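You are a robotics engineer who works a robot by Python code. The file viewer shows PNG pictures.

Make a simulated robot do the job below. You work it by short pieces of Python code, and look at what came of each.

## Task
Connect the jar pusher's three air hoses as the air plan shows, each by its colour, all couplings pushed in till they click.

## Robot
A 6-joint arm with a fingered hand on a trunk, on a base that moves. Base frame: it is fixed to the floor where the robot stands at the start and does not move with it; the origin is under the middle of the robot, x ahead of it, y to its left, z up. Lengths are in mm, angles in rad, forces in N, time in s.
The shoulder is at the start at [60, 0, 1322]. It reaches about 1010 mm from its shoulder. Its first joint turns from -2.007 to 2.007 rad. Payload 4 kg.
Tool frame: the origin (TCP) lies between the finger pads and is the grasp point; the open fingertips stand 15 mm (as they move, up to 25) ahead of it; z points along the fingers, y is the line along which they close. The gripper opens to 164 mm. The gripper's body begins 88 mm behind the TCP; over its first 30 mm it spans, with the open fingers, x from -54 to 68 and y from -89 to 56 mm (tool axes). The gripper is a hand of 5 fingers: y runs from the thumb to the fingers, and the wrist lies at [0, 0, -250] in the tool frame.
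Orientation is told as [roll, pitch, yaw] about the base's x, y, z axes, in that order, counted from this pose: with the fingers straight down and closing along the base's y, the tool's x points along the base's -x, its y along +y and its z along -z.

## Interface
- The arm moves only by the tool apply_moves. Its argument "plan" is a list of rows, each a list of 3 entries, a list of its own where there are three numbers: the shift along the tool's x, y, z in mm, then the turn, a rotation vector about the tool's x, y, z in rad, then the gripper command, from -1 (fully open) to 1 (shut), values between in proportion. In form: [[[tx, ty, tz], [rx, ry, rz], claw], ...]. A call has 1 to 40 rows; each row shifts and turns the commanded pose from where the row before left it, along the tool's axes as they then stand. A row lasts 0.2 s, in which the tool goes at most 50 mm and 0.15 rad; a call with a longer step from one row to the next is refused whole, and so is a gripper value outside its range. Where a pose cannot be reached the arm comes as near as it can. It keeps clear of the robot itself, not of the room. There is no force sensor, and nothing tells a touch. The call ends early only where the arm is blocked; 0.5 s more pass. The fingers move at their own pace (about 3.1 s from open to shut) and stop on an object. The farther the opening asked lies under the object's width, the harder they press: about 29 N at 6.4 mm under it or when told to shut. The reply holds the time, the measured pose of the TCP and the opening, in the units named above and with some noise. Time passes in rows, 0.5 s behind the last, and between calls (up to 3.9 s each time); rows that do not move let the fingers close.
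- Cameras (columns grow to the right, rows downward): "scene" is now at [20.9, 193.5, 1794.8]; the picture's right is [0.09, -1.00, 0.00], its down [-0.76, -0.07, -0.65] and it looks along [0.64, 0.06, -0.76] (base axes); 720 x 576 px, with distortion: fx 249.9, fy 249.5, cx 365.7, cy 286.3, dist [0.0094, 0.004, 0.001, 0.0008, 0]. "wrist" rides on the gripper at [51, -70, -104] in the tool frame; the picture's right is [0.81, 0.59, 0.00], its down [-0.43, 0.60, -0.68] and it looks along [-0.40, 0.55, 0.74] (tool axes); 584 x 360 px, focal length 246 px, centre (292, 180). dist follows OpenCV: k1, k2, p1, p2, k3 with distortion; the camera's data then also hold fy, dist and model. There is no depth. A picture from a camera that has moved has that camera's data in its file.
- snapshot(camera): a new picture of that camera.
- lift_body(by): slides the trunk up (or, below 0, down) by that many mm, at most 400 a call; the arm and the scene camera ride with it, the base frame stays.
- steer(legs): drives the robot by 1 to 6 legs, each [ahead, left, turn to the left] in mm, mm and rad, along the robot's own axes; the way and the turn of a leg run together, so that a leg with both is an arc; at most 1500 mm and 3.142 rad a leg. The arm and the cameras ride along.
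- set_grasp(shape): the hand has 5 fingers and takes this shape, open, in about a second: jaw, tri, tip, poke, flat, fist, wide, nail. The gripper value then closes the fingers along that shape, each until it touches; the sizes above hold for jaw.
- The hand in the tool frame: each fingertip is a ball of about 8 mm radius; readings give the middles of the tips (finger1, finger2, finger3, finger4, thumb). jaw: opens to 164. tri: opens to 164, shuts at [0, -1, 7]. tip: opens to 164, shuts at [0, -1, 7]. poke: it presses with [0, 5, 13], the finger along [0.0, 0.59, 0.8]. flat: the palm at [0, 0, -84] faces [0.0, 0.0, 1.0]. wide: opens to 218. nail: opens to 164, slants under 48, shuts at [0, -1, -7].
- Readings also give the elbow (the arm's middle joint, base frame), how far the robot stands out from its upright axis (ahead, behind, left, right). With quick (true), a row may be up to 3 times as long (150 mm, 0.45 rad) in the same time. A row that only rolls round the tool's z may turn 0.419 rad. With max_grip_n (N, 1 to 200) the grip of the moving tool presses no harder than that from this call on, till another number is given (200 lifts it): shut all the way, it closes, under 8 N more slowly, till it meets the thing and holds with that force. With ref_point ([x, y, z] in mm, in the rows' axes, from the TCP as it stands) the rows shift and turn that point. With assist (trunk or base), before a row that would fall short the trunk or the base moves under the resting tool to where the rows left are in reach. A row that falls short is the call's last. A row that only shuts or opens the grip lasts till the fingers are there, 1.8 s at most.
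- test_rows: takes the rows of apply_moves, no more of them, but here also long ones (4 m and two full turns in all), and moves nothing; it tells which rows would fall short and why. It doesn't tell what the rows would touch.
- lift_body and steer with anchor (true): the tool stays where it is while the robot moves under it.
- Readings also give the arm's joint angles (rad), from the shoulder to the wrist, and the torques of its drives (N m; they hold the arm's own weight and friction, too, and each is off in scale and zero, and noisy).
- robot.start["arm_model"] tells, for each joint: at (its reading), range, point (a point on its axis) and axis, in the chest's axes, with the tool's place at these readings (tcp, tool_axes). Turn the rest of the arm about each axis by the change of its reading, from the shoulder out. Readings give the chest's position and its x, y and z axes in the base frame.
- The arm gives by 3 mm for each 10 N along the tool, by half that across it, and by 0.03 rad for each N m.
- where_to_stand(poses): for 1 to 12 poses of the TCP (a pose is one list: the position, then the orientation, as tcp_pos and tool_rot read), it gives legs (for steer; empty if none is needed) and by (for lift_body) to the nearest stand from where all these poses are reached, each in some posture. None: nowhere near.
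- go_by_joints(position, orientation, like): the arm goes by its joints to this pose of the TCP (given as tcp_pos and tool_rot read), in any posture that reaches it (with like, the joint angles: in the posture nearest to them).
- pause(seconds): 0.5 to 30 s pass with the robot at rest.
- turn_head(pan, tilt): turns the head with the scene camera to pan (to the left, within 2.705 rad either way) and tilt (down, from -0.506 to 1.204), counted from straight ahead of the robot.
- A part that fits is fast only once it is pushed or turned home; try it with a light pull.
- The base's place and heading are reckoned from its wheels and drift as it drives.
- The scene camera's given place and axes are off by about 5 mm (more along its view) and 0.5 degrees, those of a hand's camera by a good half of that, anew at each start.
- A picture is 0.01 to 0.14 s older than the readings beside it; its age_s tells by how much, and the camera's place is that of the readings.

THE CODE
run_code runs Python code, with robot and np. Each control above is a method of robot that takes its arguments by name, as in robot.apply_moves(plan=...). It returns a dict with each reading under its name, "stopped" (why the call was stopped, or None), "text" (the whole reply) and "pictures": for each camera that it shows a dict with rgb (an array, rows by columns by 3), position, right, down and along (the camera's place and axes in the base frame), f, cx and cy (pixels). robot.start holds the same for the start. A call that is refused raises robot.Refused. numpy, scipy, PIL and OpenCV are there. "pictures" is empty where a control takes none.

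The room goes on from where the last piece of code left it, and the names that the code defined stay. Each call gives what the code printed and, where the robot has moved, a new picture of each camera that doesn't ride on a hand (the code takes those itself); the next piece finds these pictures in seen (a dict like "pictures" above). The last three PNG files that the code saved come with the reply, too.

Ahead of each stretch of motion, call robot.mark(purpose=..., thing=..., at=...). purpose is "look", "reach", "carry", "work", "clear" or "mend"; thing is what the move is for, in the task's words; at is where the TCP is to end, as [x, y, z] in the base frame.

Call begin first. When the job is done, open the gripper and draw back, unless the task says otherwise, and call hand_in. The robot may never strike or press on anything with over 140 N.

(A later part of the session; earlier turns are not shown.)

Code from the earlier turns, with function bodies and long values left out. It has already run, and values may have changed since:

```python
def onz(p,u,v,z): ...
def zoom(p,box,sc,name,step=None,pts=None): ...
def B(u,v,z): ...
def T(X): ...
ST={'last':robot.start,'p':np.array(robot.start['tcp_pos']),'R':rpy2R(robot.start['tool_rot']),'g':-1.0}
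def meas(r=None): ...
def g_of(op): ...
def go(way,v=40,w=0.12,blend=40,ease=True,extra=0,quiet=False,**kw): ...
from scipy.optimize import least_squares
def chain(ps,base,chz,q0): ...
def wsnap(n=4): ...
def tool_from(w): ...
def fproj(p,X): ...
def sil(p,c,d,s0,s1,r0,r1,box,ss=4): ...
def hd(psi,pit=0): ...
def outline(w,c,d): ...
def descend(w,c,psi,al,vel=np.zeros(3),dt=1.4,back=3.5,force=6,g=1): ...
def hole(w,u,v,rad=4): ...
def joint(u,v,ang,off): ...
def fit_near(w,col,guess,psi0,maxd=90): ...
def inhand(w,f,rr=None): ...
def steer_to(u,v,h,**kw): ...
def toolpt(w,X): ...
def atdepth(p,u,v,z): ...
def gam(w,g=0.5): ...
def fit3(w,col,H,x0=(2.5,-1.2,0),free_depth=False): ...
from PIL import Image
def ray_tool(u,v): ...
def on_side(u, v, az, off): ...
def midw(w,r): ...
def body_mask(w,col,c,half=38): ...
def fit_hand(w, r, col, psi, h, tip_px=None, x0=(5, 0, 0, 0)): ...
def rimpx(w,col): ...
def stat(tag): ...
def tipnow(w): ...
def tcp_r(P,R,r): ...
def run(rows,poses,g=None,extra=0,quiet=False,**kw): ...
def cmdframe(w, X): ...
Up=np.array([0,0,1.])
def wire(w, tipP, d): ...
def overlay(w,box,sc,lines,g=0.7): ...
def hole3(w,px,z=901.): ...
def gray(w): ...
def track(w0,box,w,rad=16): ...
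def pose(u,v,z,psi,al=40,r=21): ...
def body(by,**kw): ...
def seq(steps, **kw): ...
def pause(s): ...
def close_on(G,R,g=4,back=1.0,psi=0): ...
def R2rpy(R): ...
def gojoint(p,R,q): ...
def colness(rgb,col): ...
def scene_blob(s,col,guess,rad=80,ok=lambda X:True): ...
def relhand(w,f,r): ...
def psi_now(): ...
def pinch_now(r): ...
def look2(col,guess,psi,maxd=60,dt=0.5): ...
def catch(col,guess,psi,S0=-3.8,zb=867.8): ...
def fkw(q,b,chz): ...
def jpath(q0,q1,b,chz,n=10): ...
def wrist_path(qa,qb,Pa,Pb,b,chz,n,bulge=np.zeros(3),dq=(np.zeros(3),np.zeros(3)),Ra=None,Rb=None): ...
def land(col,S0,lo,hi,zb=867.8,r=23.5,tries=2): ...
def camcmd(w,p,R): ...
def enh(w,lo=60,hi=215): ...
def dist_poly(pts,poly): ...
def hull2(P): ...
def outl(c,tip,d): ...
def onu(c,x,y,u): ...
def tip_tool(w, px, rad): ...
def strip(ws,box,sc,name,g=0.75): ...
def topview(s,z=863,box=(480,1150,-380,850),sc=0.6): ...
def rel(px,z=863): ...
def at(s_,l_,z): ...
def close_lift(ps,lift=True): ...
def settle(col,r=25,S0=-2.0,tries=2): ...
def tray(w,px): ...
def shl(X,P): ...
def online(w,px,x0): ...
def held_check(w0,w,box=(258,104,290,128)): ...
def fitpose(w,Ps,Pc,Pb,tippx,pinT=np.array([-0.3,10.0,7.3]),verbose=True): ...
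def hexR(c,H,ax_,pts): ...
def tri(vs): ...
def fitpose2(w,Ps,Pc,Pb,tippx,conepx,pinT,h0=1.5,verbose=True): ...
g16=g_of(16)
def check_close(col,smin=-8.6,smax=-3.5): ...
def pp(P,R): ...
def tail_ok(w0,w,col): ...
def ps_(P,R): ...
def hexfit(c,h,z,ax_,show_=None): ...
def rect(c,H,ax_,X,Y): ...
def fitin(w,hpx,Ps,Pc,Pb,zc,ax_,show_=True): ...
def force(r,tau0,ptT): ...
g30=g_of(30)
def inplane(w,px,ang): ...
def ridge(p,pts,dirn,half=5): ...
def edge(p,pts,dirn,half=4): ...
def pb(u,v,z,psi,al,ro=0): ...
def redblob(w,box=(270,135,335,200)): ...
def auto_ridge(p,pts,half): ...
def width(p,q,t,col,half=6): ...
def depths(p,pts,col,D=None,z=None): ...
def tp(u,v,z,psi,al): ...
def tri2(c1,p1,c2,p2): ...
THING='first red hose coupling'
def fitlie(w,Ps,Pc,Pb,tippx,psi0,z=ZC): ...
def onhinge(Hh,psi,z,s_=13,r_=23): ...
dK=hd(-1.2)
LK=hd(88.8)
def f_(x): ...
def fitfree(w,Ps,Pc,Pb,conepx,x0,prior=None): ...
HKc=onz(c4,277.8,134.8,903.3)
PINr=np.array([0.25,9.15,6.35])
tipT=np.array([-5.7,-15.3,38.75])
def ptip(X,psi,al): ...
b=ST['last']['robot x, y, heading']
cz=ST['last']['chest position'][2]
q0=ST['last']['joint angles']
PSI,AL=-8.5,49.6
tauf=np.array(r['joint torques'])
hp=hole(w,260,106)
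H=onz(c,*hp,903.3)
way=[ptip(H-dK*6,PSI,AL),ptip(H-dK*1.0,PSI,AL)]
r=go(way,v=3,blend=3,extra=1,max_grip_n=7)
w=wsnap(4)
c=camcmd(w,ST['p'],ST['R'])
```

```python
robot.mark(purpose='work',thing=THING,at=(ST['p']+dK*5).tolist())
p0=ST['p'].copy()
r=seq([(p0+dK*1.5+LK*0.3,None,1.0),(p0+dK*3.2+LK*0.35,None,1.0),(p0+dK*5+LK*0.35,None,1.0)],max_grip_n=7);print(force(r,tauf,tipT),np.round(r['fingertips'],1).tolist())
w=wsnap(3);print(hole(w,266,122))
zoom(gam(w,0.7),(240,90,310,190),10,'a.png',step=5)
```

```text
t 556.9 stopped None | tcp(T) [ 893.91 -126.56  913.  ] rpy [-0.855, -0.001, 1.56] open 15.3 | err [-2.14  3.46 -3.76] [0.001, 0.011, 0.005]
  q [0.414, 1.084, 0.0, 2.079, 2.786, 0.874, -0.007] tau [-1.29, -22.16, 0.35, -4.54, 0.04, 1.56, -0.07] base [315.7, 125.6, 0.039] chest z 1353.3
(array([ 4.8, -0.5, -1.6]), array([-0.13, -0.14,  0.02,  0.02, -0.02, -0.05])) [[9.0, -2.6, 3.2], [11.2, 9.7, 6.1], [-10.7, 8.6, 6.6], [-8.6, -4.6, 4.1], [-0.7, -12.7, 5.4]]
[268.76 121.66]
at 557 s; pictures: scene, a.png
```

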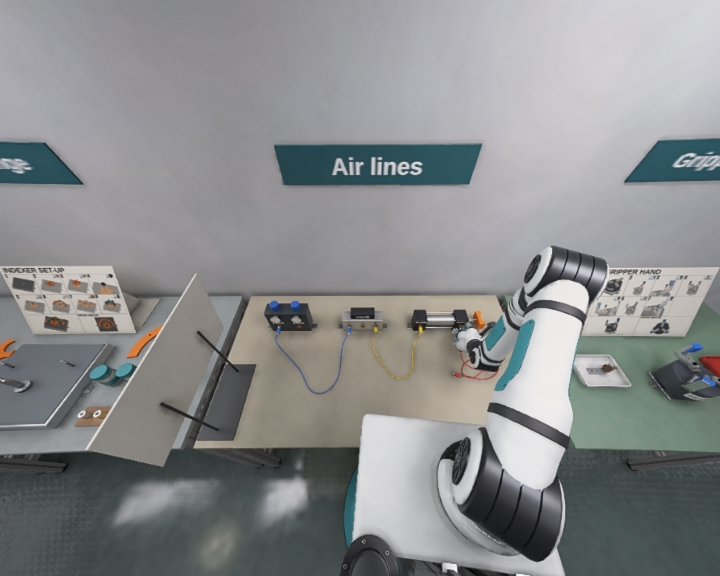

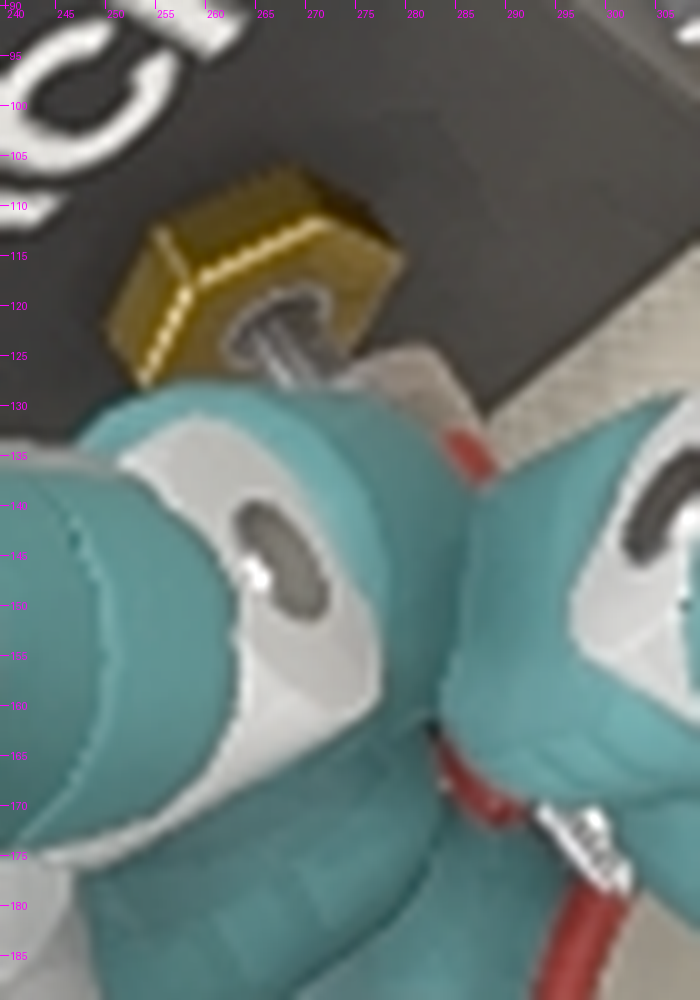

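```python
robot.mark(purpose='work',thing=THING,at=(ST['p']+dK*14+Up*3).tolist())
WS=[]
for i in range(3):
    p0=ST['p'].copy()
    r=seq([(p0+dK*1.7+Up*0.5,None,1.0),(p0+dK*3.4+Up*1.0,None,1.0)],max_grip_n=7,quiet=True);F=force(r,tauf,tipT)[0];print(F,T(meas(r)[0]),np.round(r['fingertips'],1).tolist())
    WS.append(wsnap(1))
    if F[0]>19: break
strip(WS,(240,95,310,190),7,'a.png')
```

```text
[ 7.7 -0.1 -1.2] [ 893.9  -129.68  912.3 ] [[9.0, -2.6, 3.2], [12.1, 10.5, 5.9], [-9.7, 9.8, 5.8], [-9.4, -3.1, 3.6], [-0.7, -12.7, 5.4]]
[11.4 -0.2 -0.9] [ 896.45 -127.2   915.7 ] [[8.3, -1.8, 2.2], [12.1, 11.0, 6.0], [-9.7, 9.8, 5.8], [-9.4, -3.1, 3.6], [-0.7, -12.7, 5.4]]
[15.3  0.8 -1.8] [ 896.91 -128.27  915.1 ] [[8.3, -1.8, 2.2], [13.2, 11.9, 6.7], [-9.7, 9.8, 5.8], [-8.9, -3.6, 2.6], [-0.7, -12.7, 5.4]]
at 560 s; pictures: scene, a.png
```

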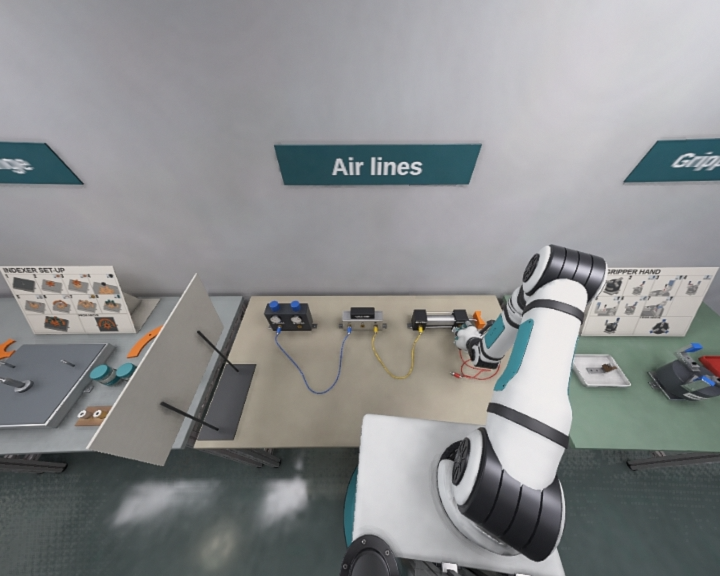

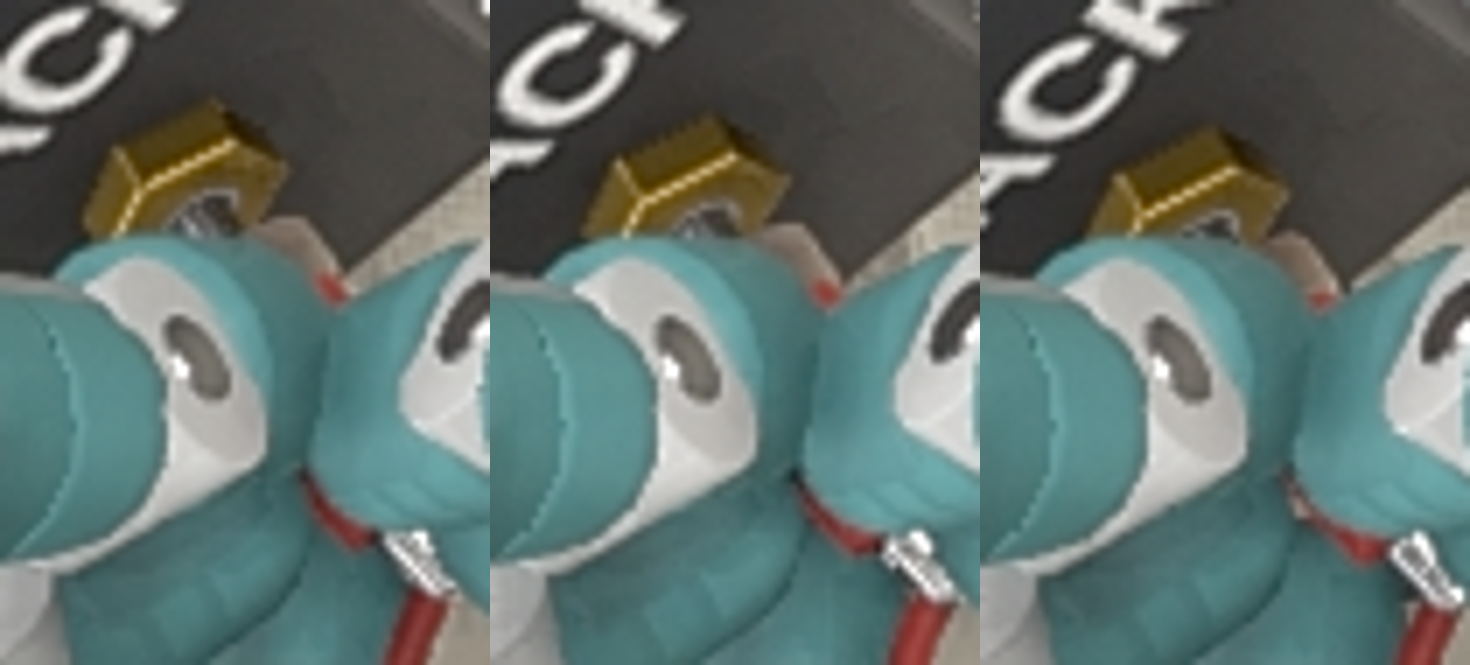

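```python
for i in range(2):
    p0=ST['p'].copy()
    r=seq([(p0+dK*1.6+Up*0.6+LK*0.5,None,1.0),(p0+dK*3.2+Up*1.2+LK*1.0,None,1.0)],max_grip_n=7,quiet=True);F=force(r,tauf,tipT)[0];print(F,T(meas(r)[0]),np.round(r['fingertips'],1).tolist())
    WS.append(wsnap(2))
    if F[0]>20.5: break
strip(WS[-3:],(245,100,320,195),7,'a.png')
```

```text
[17.8  2.4 -1.5] [ 898.99 -127.04  916.  ] [[8.3, -1.8, 2.2], [12.1, 14.1, 7.6], [-9.1, 10.1, 6.3], [-8.9, -3.6, 2.6], [-0.7, -12.7, 5.4]]
[20.4  3.4 -1.6] [ 901.12 -126.21  917.3 ] [[8.3, -1.8, 2.2], [13.9, 15.7, 7.7], [-9.1, 10.1, 6.3], [-8.9, -3.6, 2.6], [-0.7, -12.7, 5.4]]
at 564 s; pictures: scene, a.png
```

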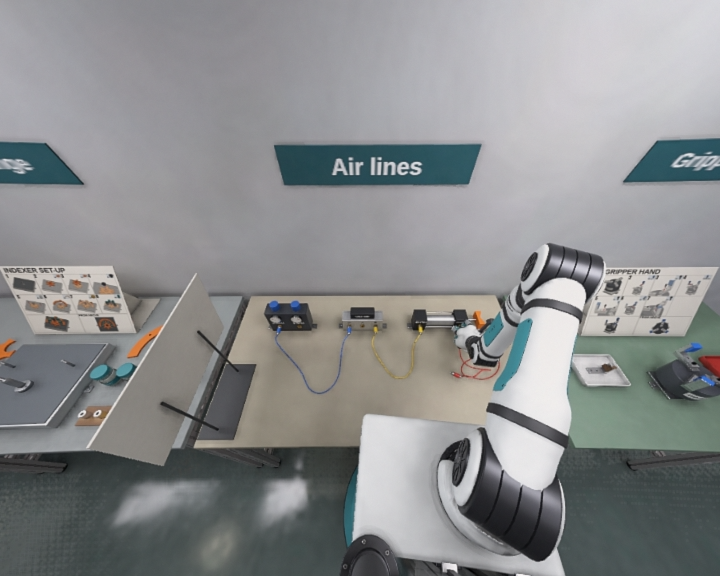

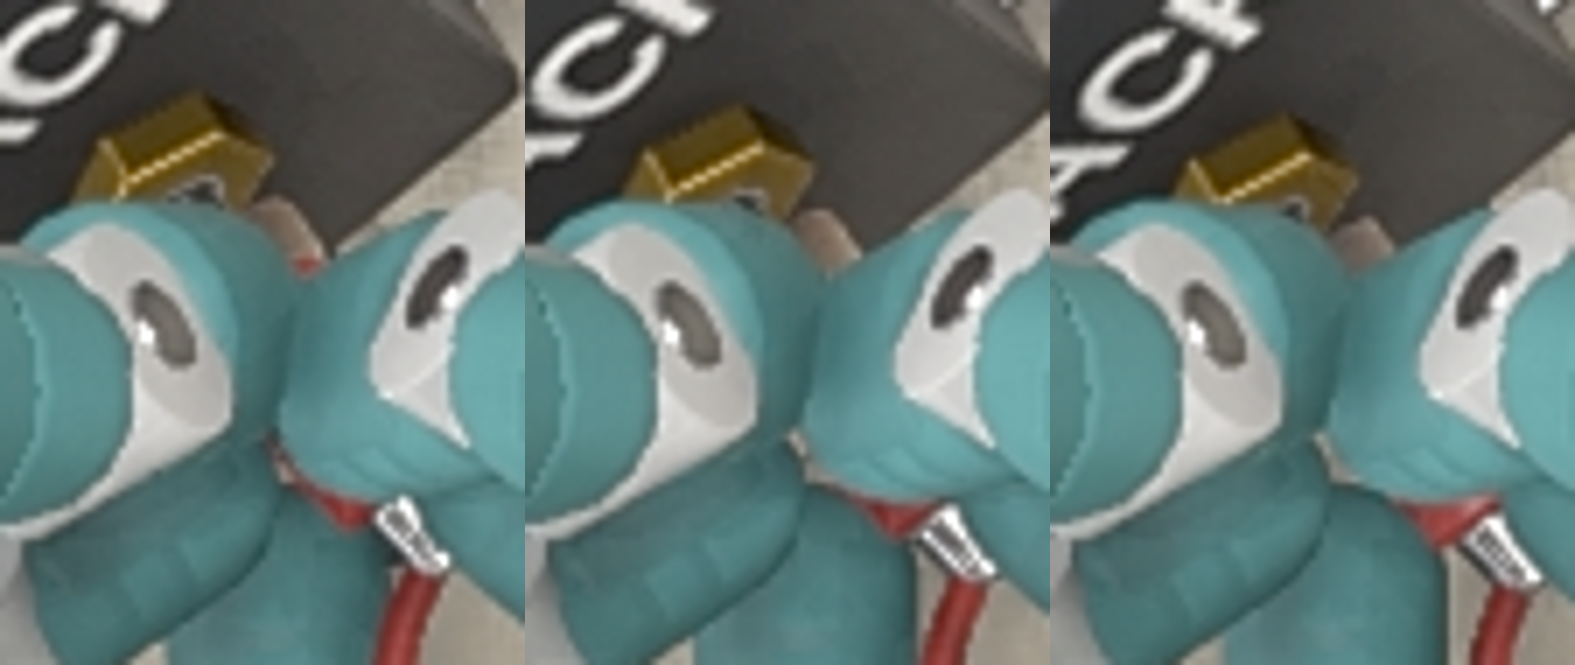

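```python
w=wsnap(6);Wst=w
zoom(gam(w,0.7),(255,110,330,200),12,'a.png',step=5)
zoom(gam(w,0.8),(150,40,450,300),4,'b.png')
```

```text
at 567 s; pictures: a.png, b.png
```

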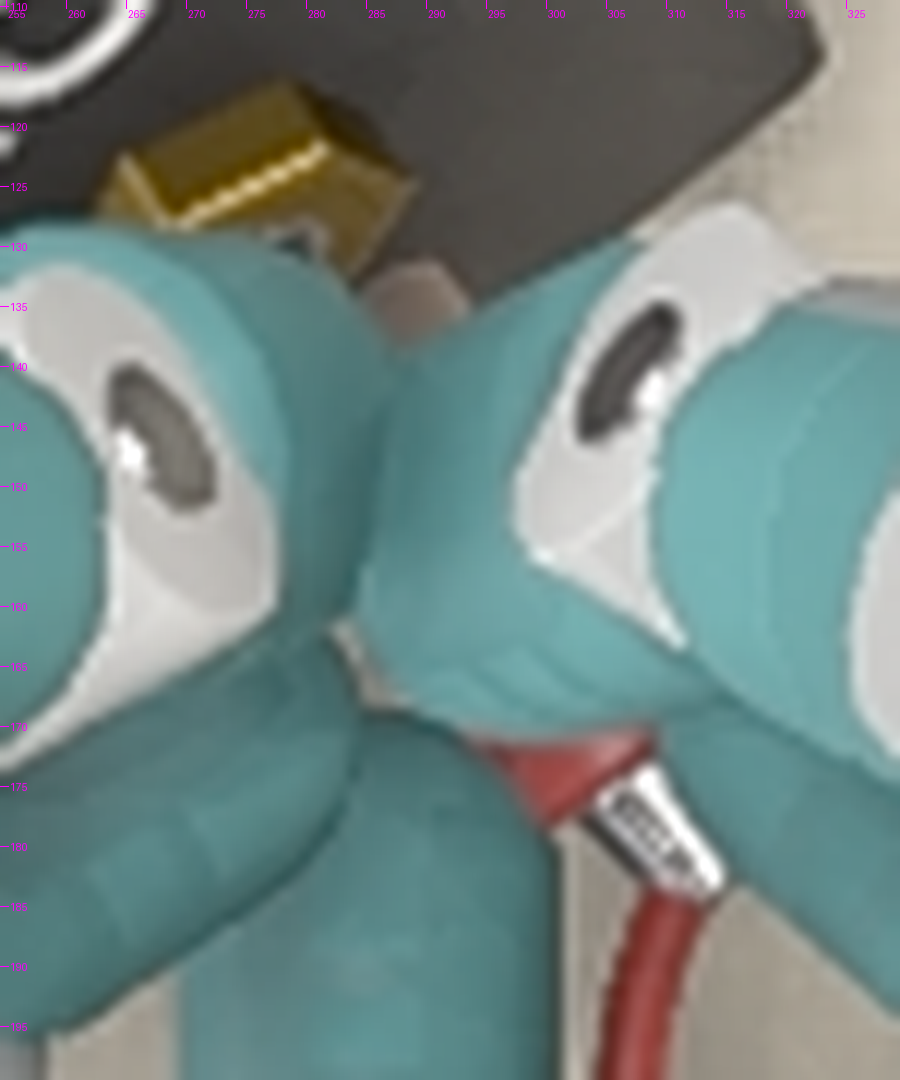

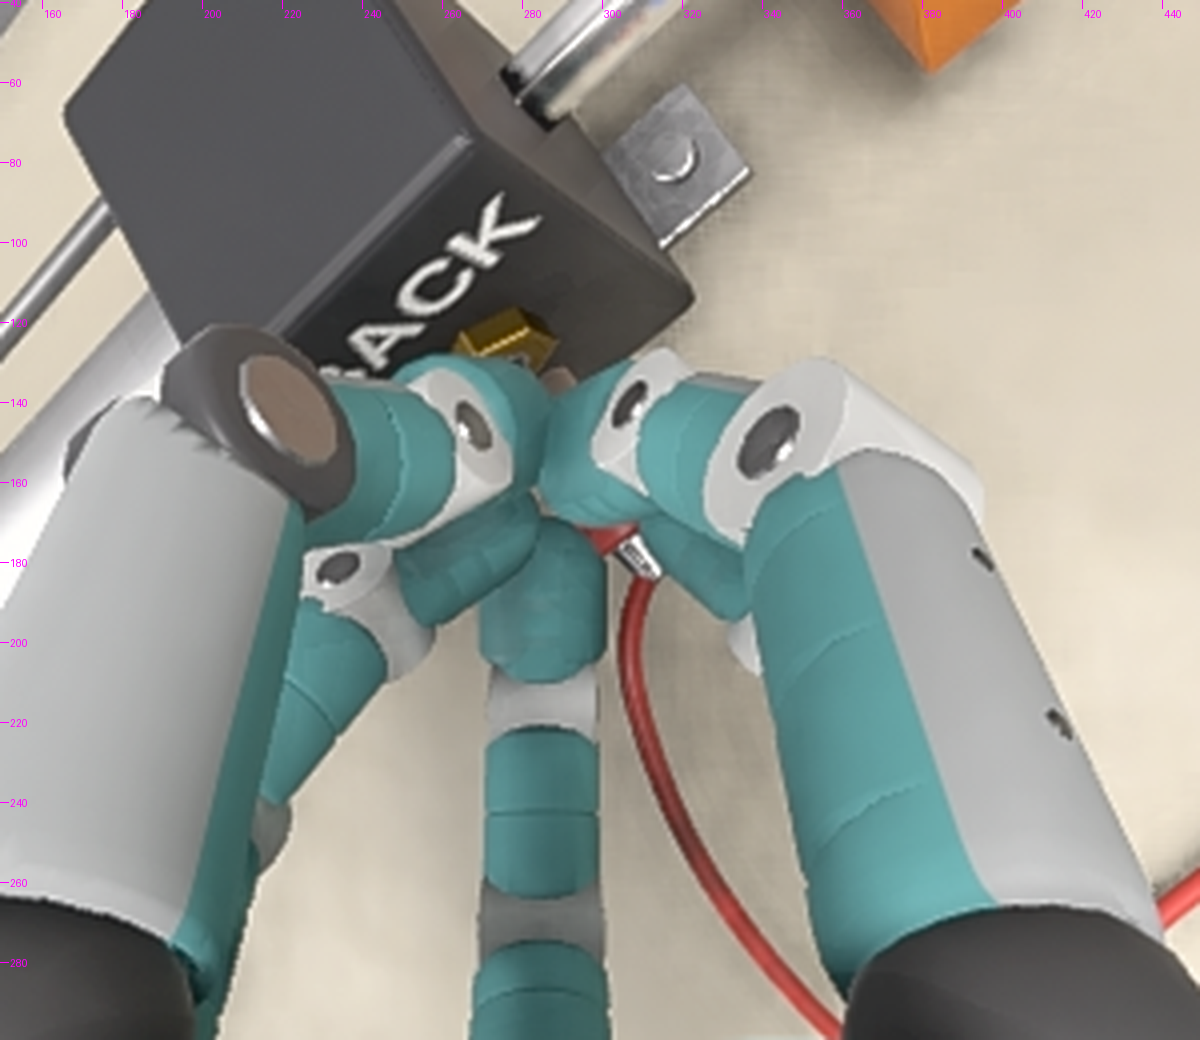

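```python
def fit_piv(w,hpx,zc,Pc,Pb,conepx,rimpts=None,x0=(0,0,5)):
    H=onz(w,*hpx,zc)
    def f(x,ret=False):
        d=hd(x[0],x[1]);tip=H+d*x[2];a,b,cc=outl(w,tip,d)
        if ret: return tip,d
        return np.r_[dist_poly(np.array(Pc),b) if len(Pc) else [],dist_poly(np.array(Pb),cc) if len(Pb) else [],(fproj(w,tip-d*43.6)[0]-conepx)]
    s=least_squares(f,x0,jac=lambda x:np.stack([(f(x+e)-f(x-e))/(2*np.linalg.norm(e)) for e in np.diag([.3,.5,.1])],1))
    tip,d=f(s.x,True);print('head %.1f pitch %.1f depth %.1f'%tuple(s.x),round(s.cost,2),s.fun.round(1),T(H).round(1));return tip,d,H
for zc in (899,900.6,902):
    tip,d,H_=fit_piv(w,(276.2,132),zc,[(290,131.2),(292,133),(293.5,136),(286,132.7)],[(300.3,178.3),(296,173.3)],(311.8,184))
    p,Rm=tool_from(w)
    for t in ST['last']['fingertips']:
        X=p+Rm@np.array(t)-tip;print('   ',round(-X@d,1),round(X@np.cross(Up,d),1),round(X@np.cross(d,np.cross(Up,d)),1))
tip,d,H_=fit_piv(w,(276.2,132),900.6,[(290,131.2),(292,133),(293.5,136),(286,132.7)],[(300.3,178.3),(296,173.3)],(311.8,184))
Image.fromarray(overlay(w,(255,110,330,200),12,wire(w,tip,d))).save('a.png')
```

```text
head 2.2 pitch 5.6 depth 3.7 6.01 [-1.1 -0.8 -0.2 -0.4 -0.1  2.1  1.  -2. ] [ 932.5 -127.1  899. ]
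    30.9 -6.9 21.7
    41.0 -10.9 6.0
    33.5 11.0 10.4
    26.0 9.6 22.3
    19.1 0.0 26.5
head 1.6 pitch 7.4 depth 4.1 5.43 [-0.9 -0.7 -0.1 -0.3 -0.1  2.2  1.2 -1.8] [ 931.7 -127.6  900.6]
    29.9 -6.7 20.7
    40.5 -10.7 5.4
    33.1 11.2 9.6
    25.2 9.8 21.2
    18.1 0.4 25.2
head 1.0 pitch 9.2 depth 4.4 5.11 [-0.6 -0.6 -0.  -0.2 -0.2  2.3  1.3 -1.5] [ 931.1 -128.1  902. ]
    29.0 -6.5 19.9
    40.1 -10.6 5.0
    32.7 11.3 9.0
    24.5 10.0 20.3
    17.1 0.6 24.0
head 1.6 pitch 7.4 depth 4.1 5.43 [-0.9 -0.7 -0.1 -0.3 -0.1  2.2  1.2 -1.8] [ 931.7 -127.6  900.6]
at 567 s; pictures: a.png
```

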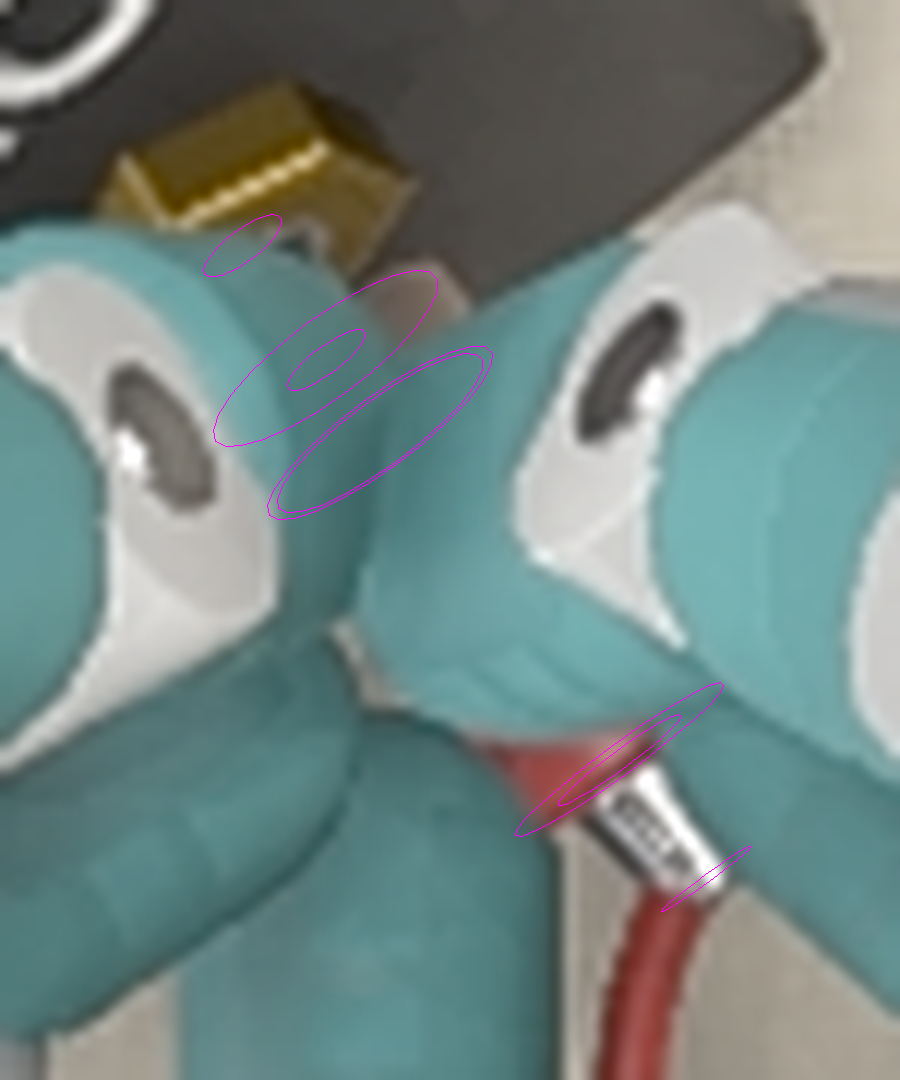

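```python
robot.mark(purpose='work',thing=THING,at=(ST['p']+Up*4+LK*1.5).tolist())
p0=ST['p'].copy()
r=seq([(p0+Up*1.3+LK*0.5,None,1.0),(p0+Up*2.6+LK*1.0,None,1.0),(p0+Up*4+LK*1.5,None,1.0)],max_grip_n=7,quiet=True);F=force(r,tauf,tipT)[0];print(F,T(meas(r)[0]),np.round(r['fingertips'],1).tolist())
w=wsnap(3);WS.append(w)
strip([Wst,w],(250,105,330,200),9,'a.png')
```

```text
[15.4  2.7 -1.3] [ 905.15 -124.73  922.1 ] [[7.1, -1.2, 3.4], [14.2, 14.0, 5.8], [-9.0, 9.8, 6.2], [-8.5, -2.8, 3.2], [0.3, -11.4, 4.9]]
at 569 s; pictures: scene, a.png
```

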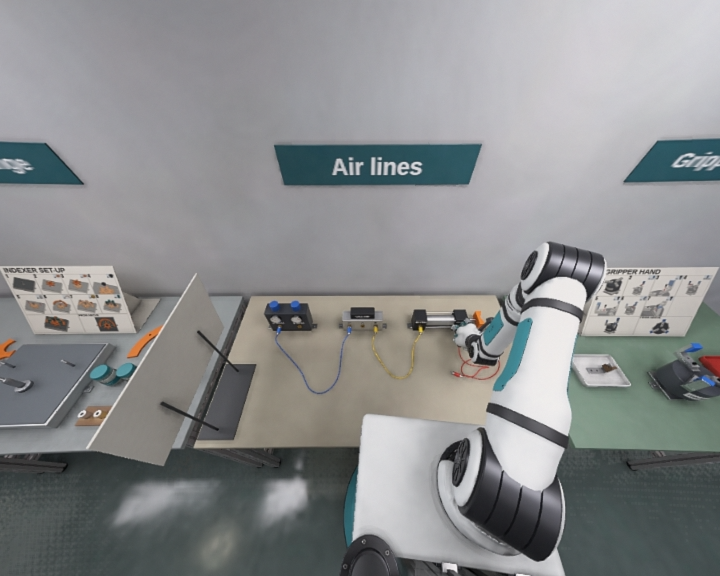

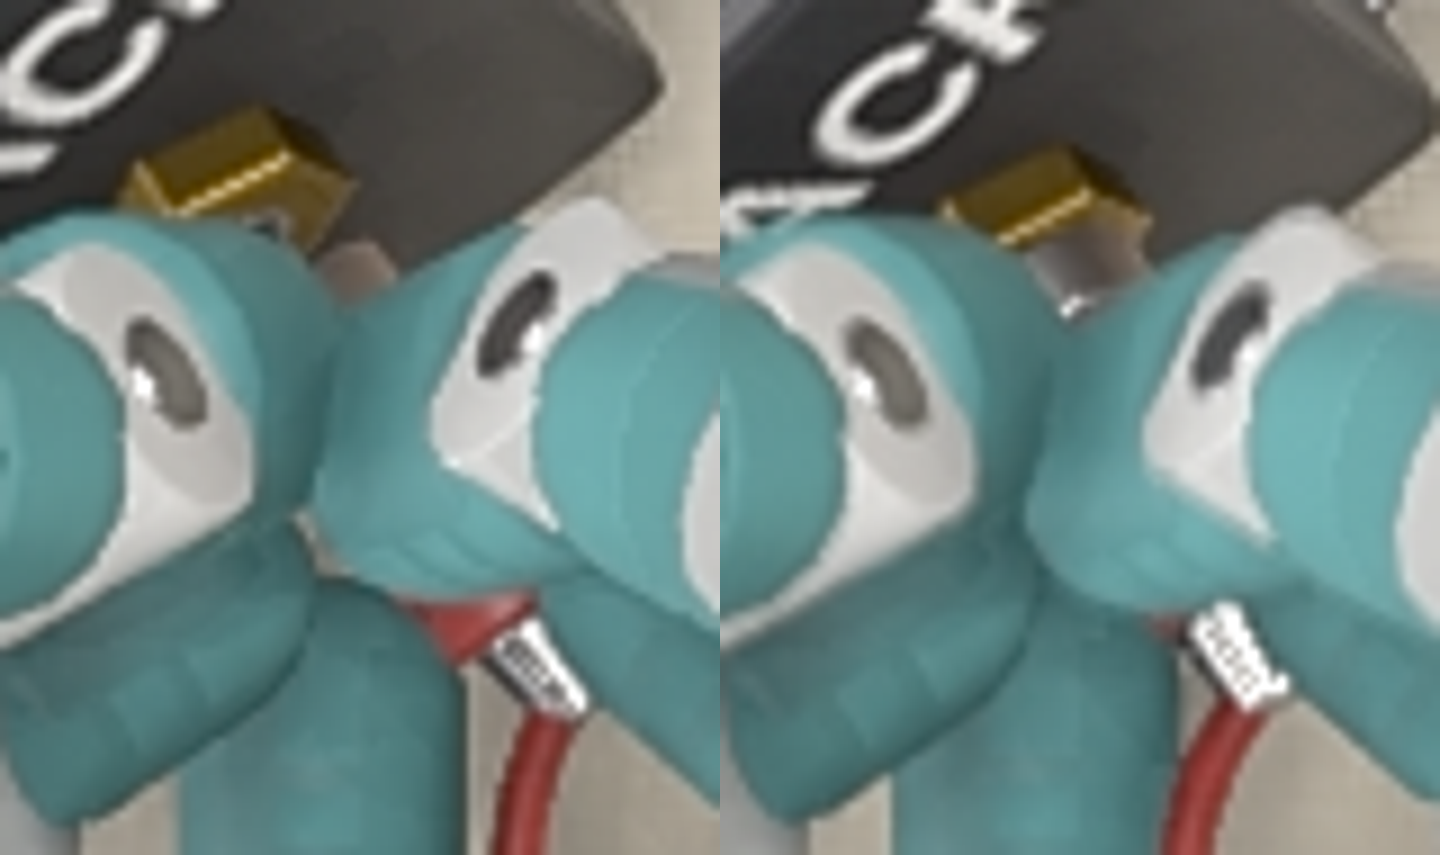

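```python
robot.mark(purpose='work',thing=THING,at=(ST['p']+dK*6).tolist())
Wa=w
for i in range(2):
    p0=ST['p'].copy()
    r=seq([(p0+dK*1.6+Up*0.3,None,1.0),(p0+dK*3.2+Up*0.6,None,1.0)],max_grip_n=7,quiet=True);F=force(r,tauf,tipT)[0];print(F,T(meas(r)[0]),np.round(r['fingertips'],1).tolist())
    WS.append(wsnap(3))
    if F[0]>21: break
strip([Wa]+WS[-(i+1):],(265,110,325,200),8,'a.png')
```

```text
[20.2  2.4 -4.1] [ 905.25 -124.75  922.  ] [[9.5, -2.8, 3.4], [13.8, 15.1, 7.1], [-9.1, 9.4, 6.4], [-8.7, -3.3, 4.4], [-0.2, -13.2, 5.7]]
[ 8.4  1.7 -4.8] [ 916.28 -124.51  925.4 ] [[7.2, -1.9, 3.2], [12.9, 8.5, 5.5], [-8.2, 9.5, 5.4], [-8.4, -2.8, 2.8], [0.0, -12.7, 4.9]]
at 571 s; pictures: scene, a.png
```

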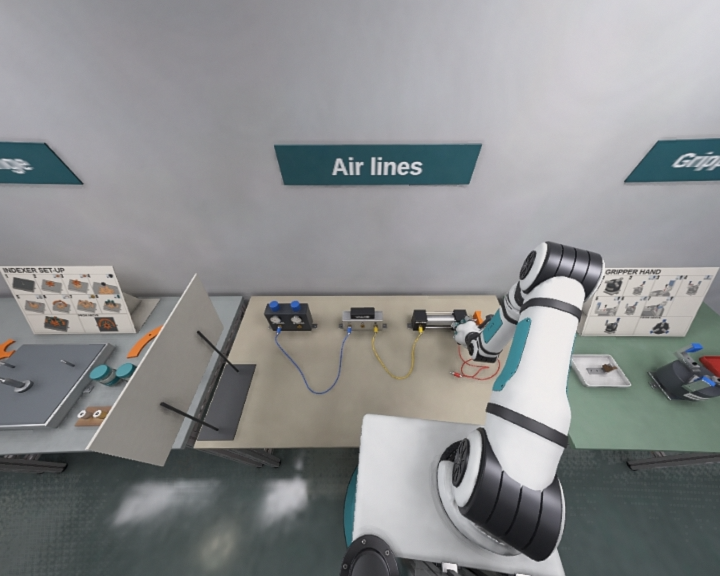

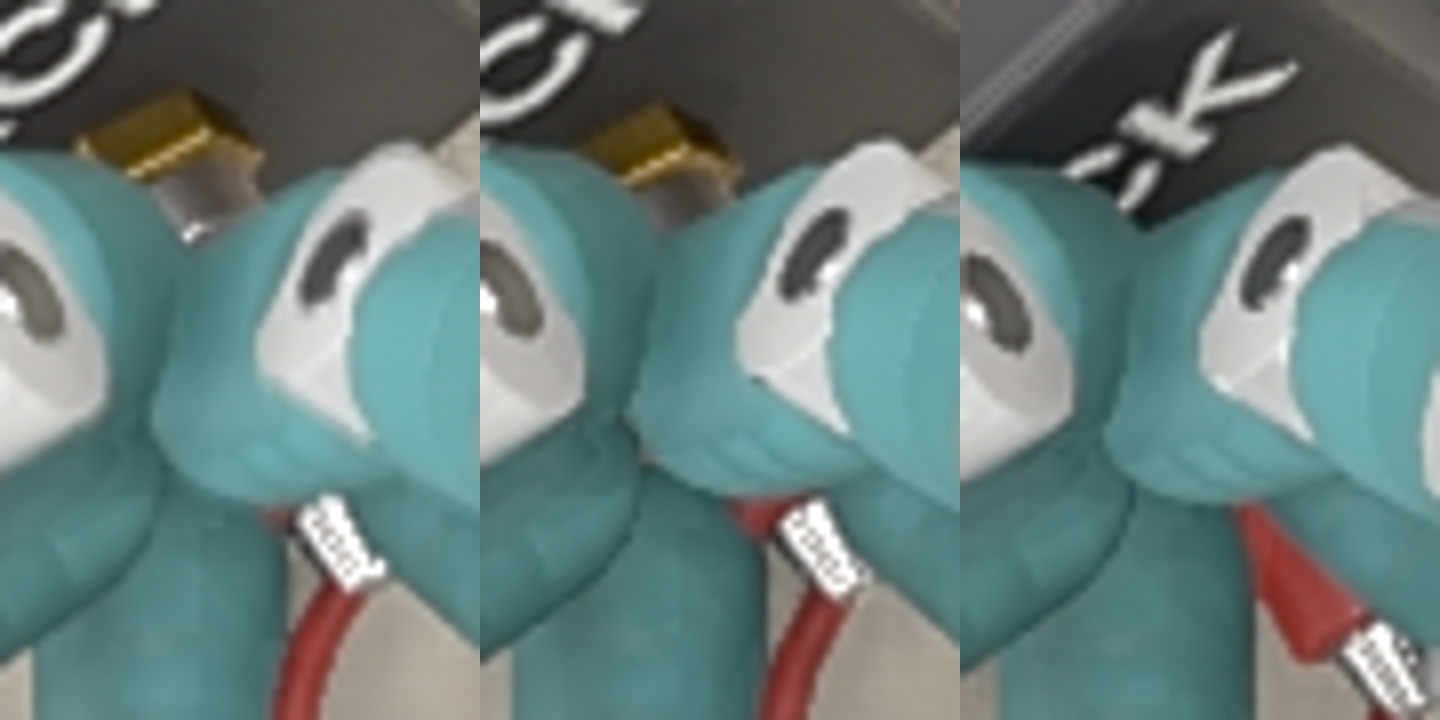

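```python
R=ST['R'];Hc=B(931.9,-130.2,904.3);rimK=Hc-dK*26.25
P1=tcp_r(rimK-dK*3.5+Up*13+LK*0.8,R,23)
print(T(ST['p']),T(P1))
robot.mark(purpose='mend',thing=THING,at=P1.tolist())
r=go([(ST['p']-dK*14,None,1.0),(P1,R,g30)],v=7,blend=6,extra=2,max_grip_n=7);print(force(r,tauf,tipT)[0],np.round(r['fingertips'],1).tolist())
w=wsnap(4);zoom(gam(w,0.7),(240,100,350,220),8,'a.png',step=5)
```

```text
[ 919.12 -127.    927.36] [ 908.83 -129.77  936.01]
t 573.3 stopped None | tcp(T) [ 907.62 -128.19  932.5 ] rpy [-0.857, 0.0, 1.559] open 28.9 | err [-1.21  1.58 -3.51] [0.0, 0.009, 0.004]
  q [0.398, 1.033, 0.0, 2.084, 2.791, 0.836, 0.01] tau [-0.28, -21.46, 0.32, -3.19, 0.04, 1.17, -0.13] base [315.7, 125.6, 0.041] chest z 1353.5
[ 1.7 -0.4 -0.7] [[21.6, -7.1, 6.4], [12.6, 18.2, 6.1], [-13.0, 18.0, 5.9], [-21.3, -7.5, 6.5], [-0.1, -22.2, 6.0]]
at 573 s; pictures: scene, a.png
```

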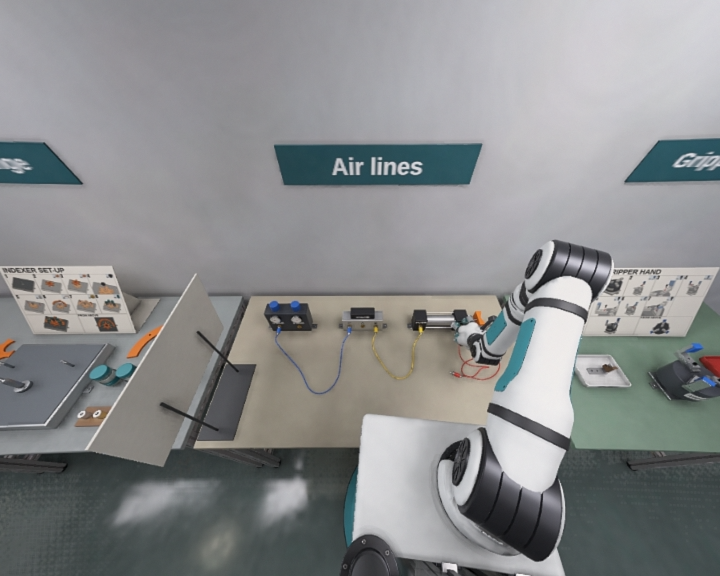

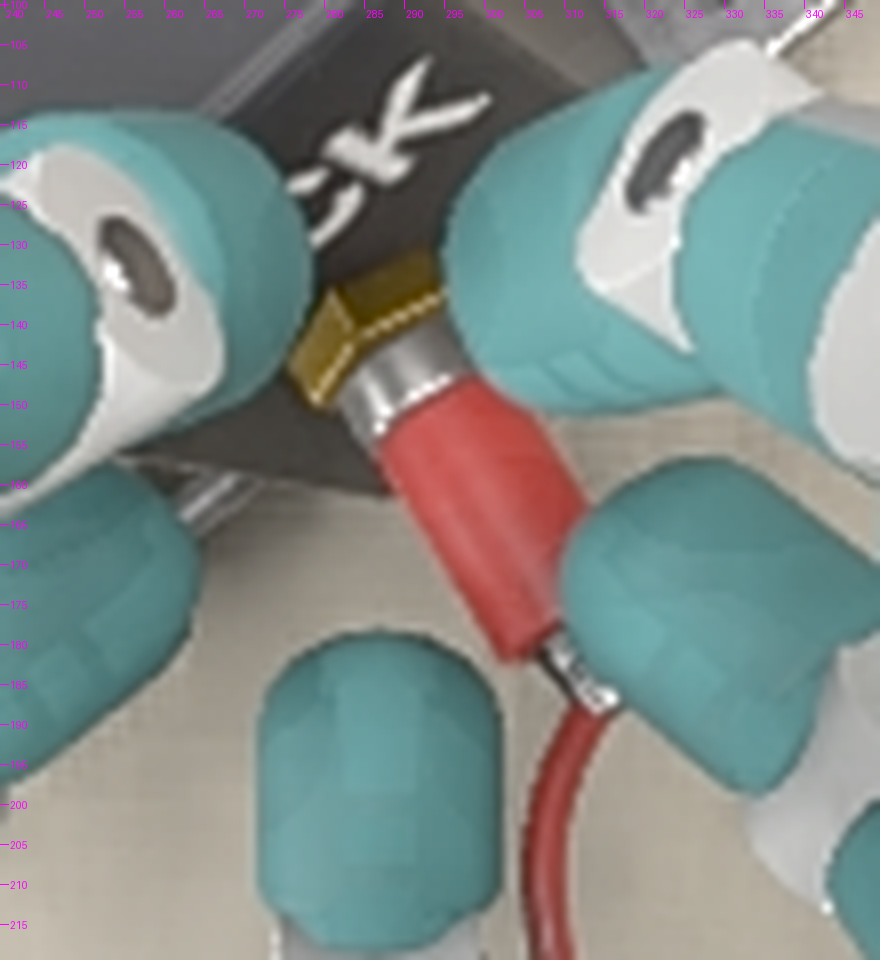

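```python
c=camcmd(w,ST['p'],ST['R'])
tip,d,c=fitfree(w,[],[(282,149),(284,152.5),(297,141.5),(286,143.5),(291,140.3)],[(288,159.5),(292,166),(297,174),(302,181.5),(308,156),(312,162)],(314,188.5),[942,-130.4,904,-1.2,0])
rimc=tip-d*36.45;print(T(rimc),T(pinch_now(22.3)))
Image.fromarray(overlay(c,(260,120,330,200),10,wire(c,tip,d))).save('a.png')
for z in (902,904,906): print(z,T(onz(c,314,188.5,z)))
```

```text
[ 944.  -128.8  899.1   -2.8    0.4] cost 4.49 [-0.3  0.3  2.1 -0.8 -1.  -0.3  0.1  0.7  0.7  0.1 -0.4 -0.  -1.3]
[ 907.62 -127.05  898.9 ] [ 902.54 -128.83  917.73]
902 [ 898.63 -126.98  902.  ]
904 [ 898.22 -127.64  904.  ]
906 [ 897.82 -128.3   906.  ]
at 573 s; pictures: a.png
```

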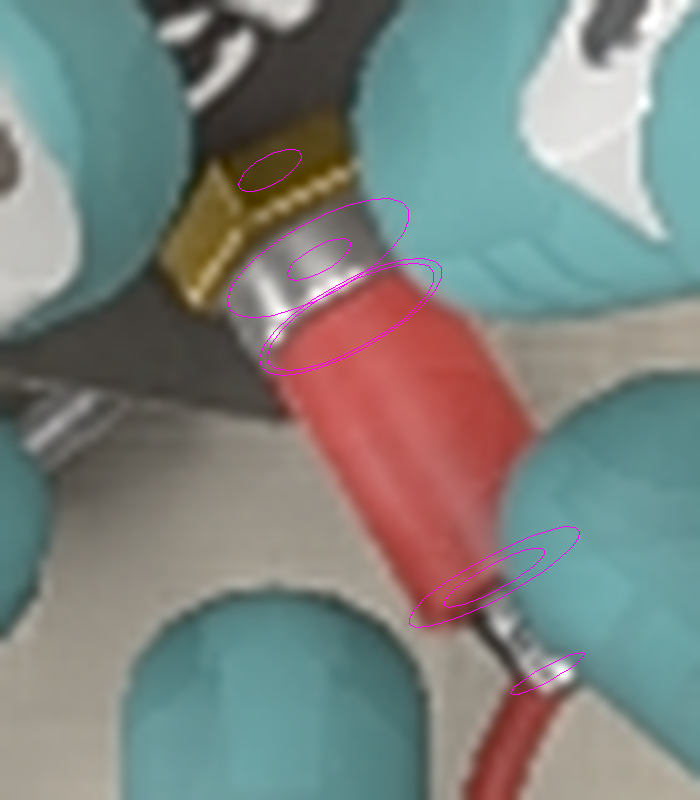

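```python
rimK=B(905.6,-128.4,903.8)
P1=tcp_r(rimK-dK*5.5,R,24);P2=rimK-dK*4.5-R@PINr
robot.mark(purpose='reach',thing=THING,at=P2.tolist())
r=go([(P1,R,g_of(32))],v=6,max_grip_n=7,quiet=True);print(force(r,tauf,tipT)[0],np.round(r['fingertips'],1).tolist())
wa=wsnap(1)
r=seq([(P1+(P2-P1)*0.25,None,g_of(24)),(P1+(P2-P1)*0.55,None,g16),(P1+(P2-P1)*0.85,None,g16),(P2,None,1.0),(None,None,1.0)],max_grip_n=7);print(force(r,tauf,tipT)[0],np.round(r['fingertips'],1).tolist())
wb=wsnap(2)
strip([wa,wb],(250,100,340,220),8,'a.png')
```

```text
[ 1.9 -0.8 -1.1] [[23.3, -7.2, 6.3], [14.6, 19.4, 7.3], [-13.9, 18.9, 6.0], [-22.0, -6.6, 5.8], [0.8, -24.3, 7.2]]
t 576.2 stopped None | tcp(T) [ 900.57 -126.54  912.4 ] rpy [-0.857, 0.0, 1.559] open 20.7 | err [-1.65  1.68 -2.48] [0.0, 0.009, 0.004]
  q [0.401, 1.093, 0.0, 2.058, 2.796, 0.867, -0.005] tau [-0.85, -23.06, 0.4, -4.12, -0.05, 1.63, -0.06] base [315.7, 125.6, 0.041] chest z 1353.5
[ 3.1 -0.1  0.5] [[12.5, -3.6, 2.5], [8.8, 10.9, 5.2], [-8.8, 11.2, 3.4], [-10.8, -3.4, 3.0], [-0.9, -13.2, 3.6]]
at 576 s; pictures: scene, a.png
```

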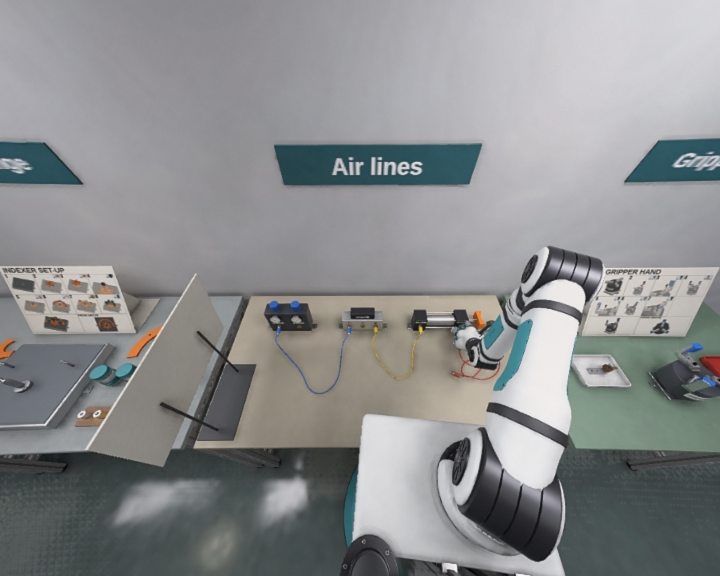

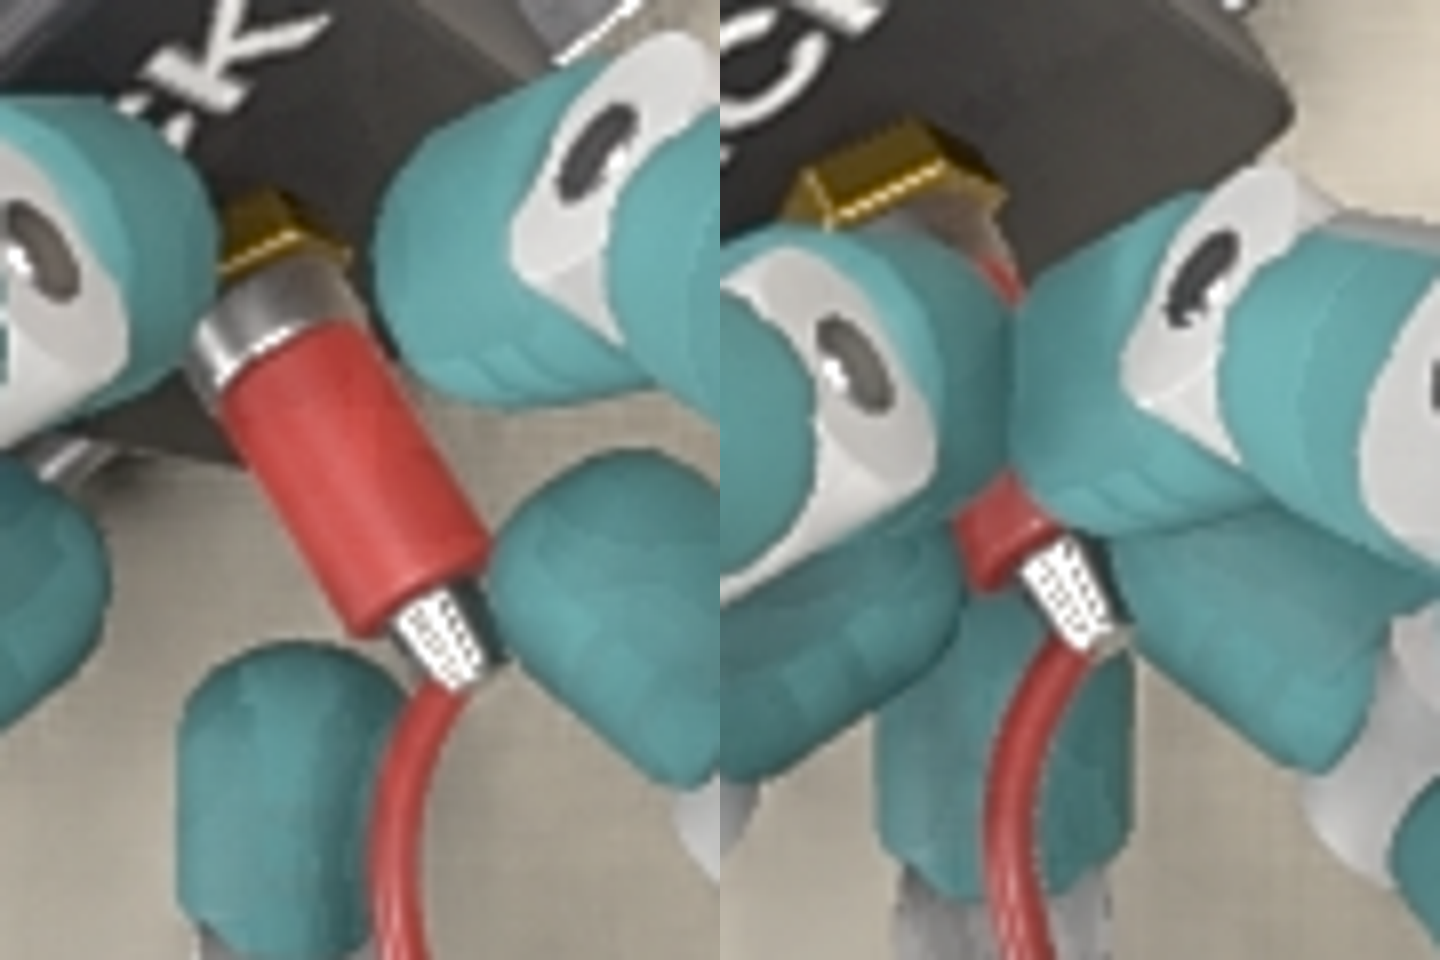

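```python
p0=ST['p'].copy()
robot.mark(purpose='work',thing=THING,at=(p0-dK*9+Up*2).tolist())
r=seq([(p0-dK*3+Up*0.7,None,1.0),(p0-dK*6+Up*1.4,None,1.0),(p0-dK*9+Up*2,None,1.0)],max_grip_n=7);print(force(r,tauf,tipT)[0],np.round(r['fingertips'],1).tolist())
wc=wsnap(2)
strip([wb,wc],(250,95,340,215),8,'a.png')
```

```text
t 577.3 stopped None | tcp(T) [ 897.35 -128.03  914.8 ] rpy [-0.864, 0.001, 1.558] open 16.5 | err [ 4.13  0.01 -2.08] [-0.001, 0.002, 0.003]
  q [0.414, 1.087, 0.0, 2.077, 2.791, 0.888, -0.012] tau [0.13, -19.66, 0.4, 1.11, 0.09, 0.27, -0.11] base [315.9, 125.6, 0.041] chest z 1353.6
[-7.3  1.   2.4] [[10.2, -4.2, 4.1], [9.3, 8.5, 5.3], [-8.1, 8.7, 3.2], [-10.7, -4.0, 4.1], [0.6, -11.7, 5.3]]
at 577 s; pictures: scene, a.png
```

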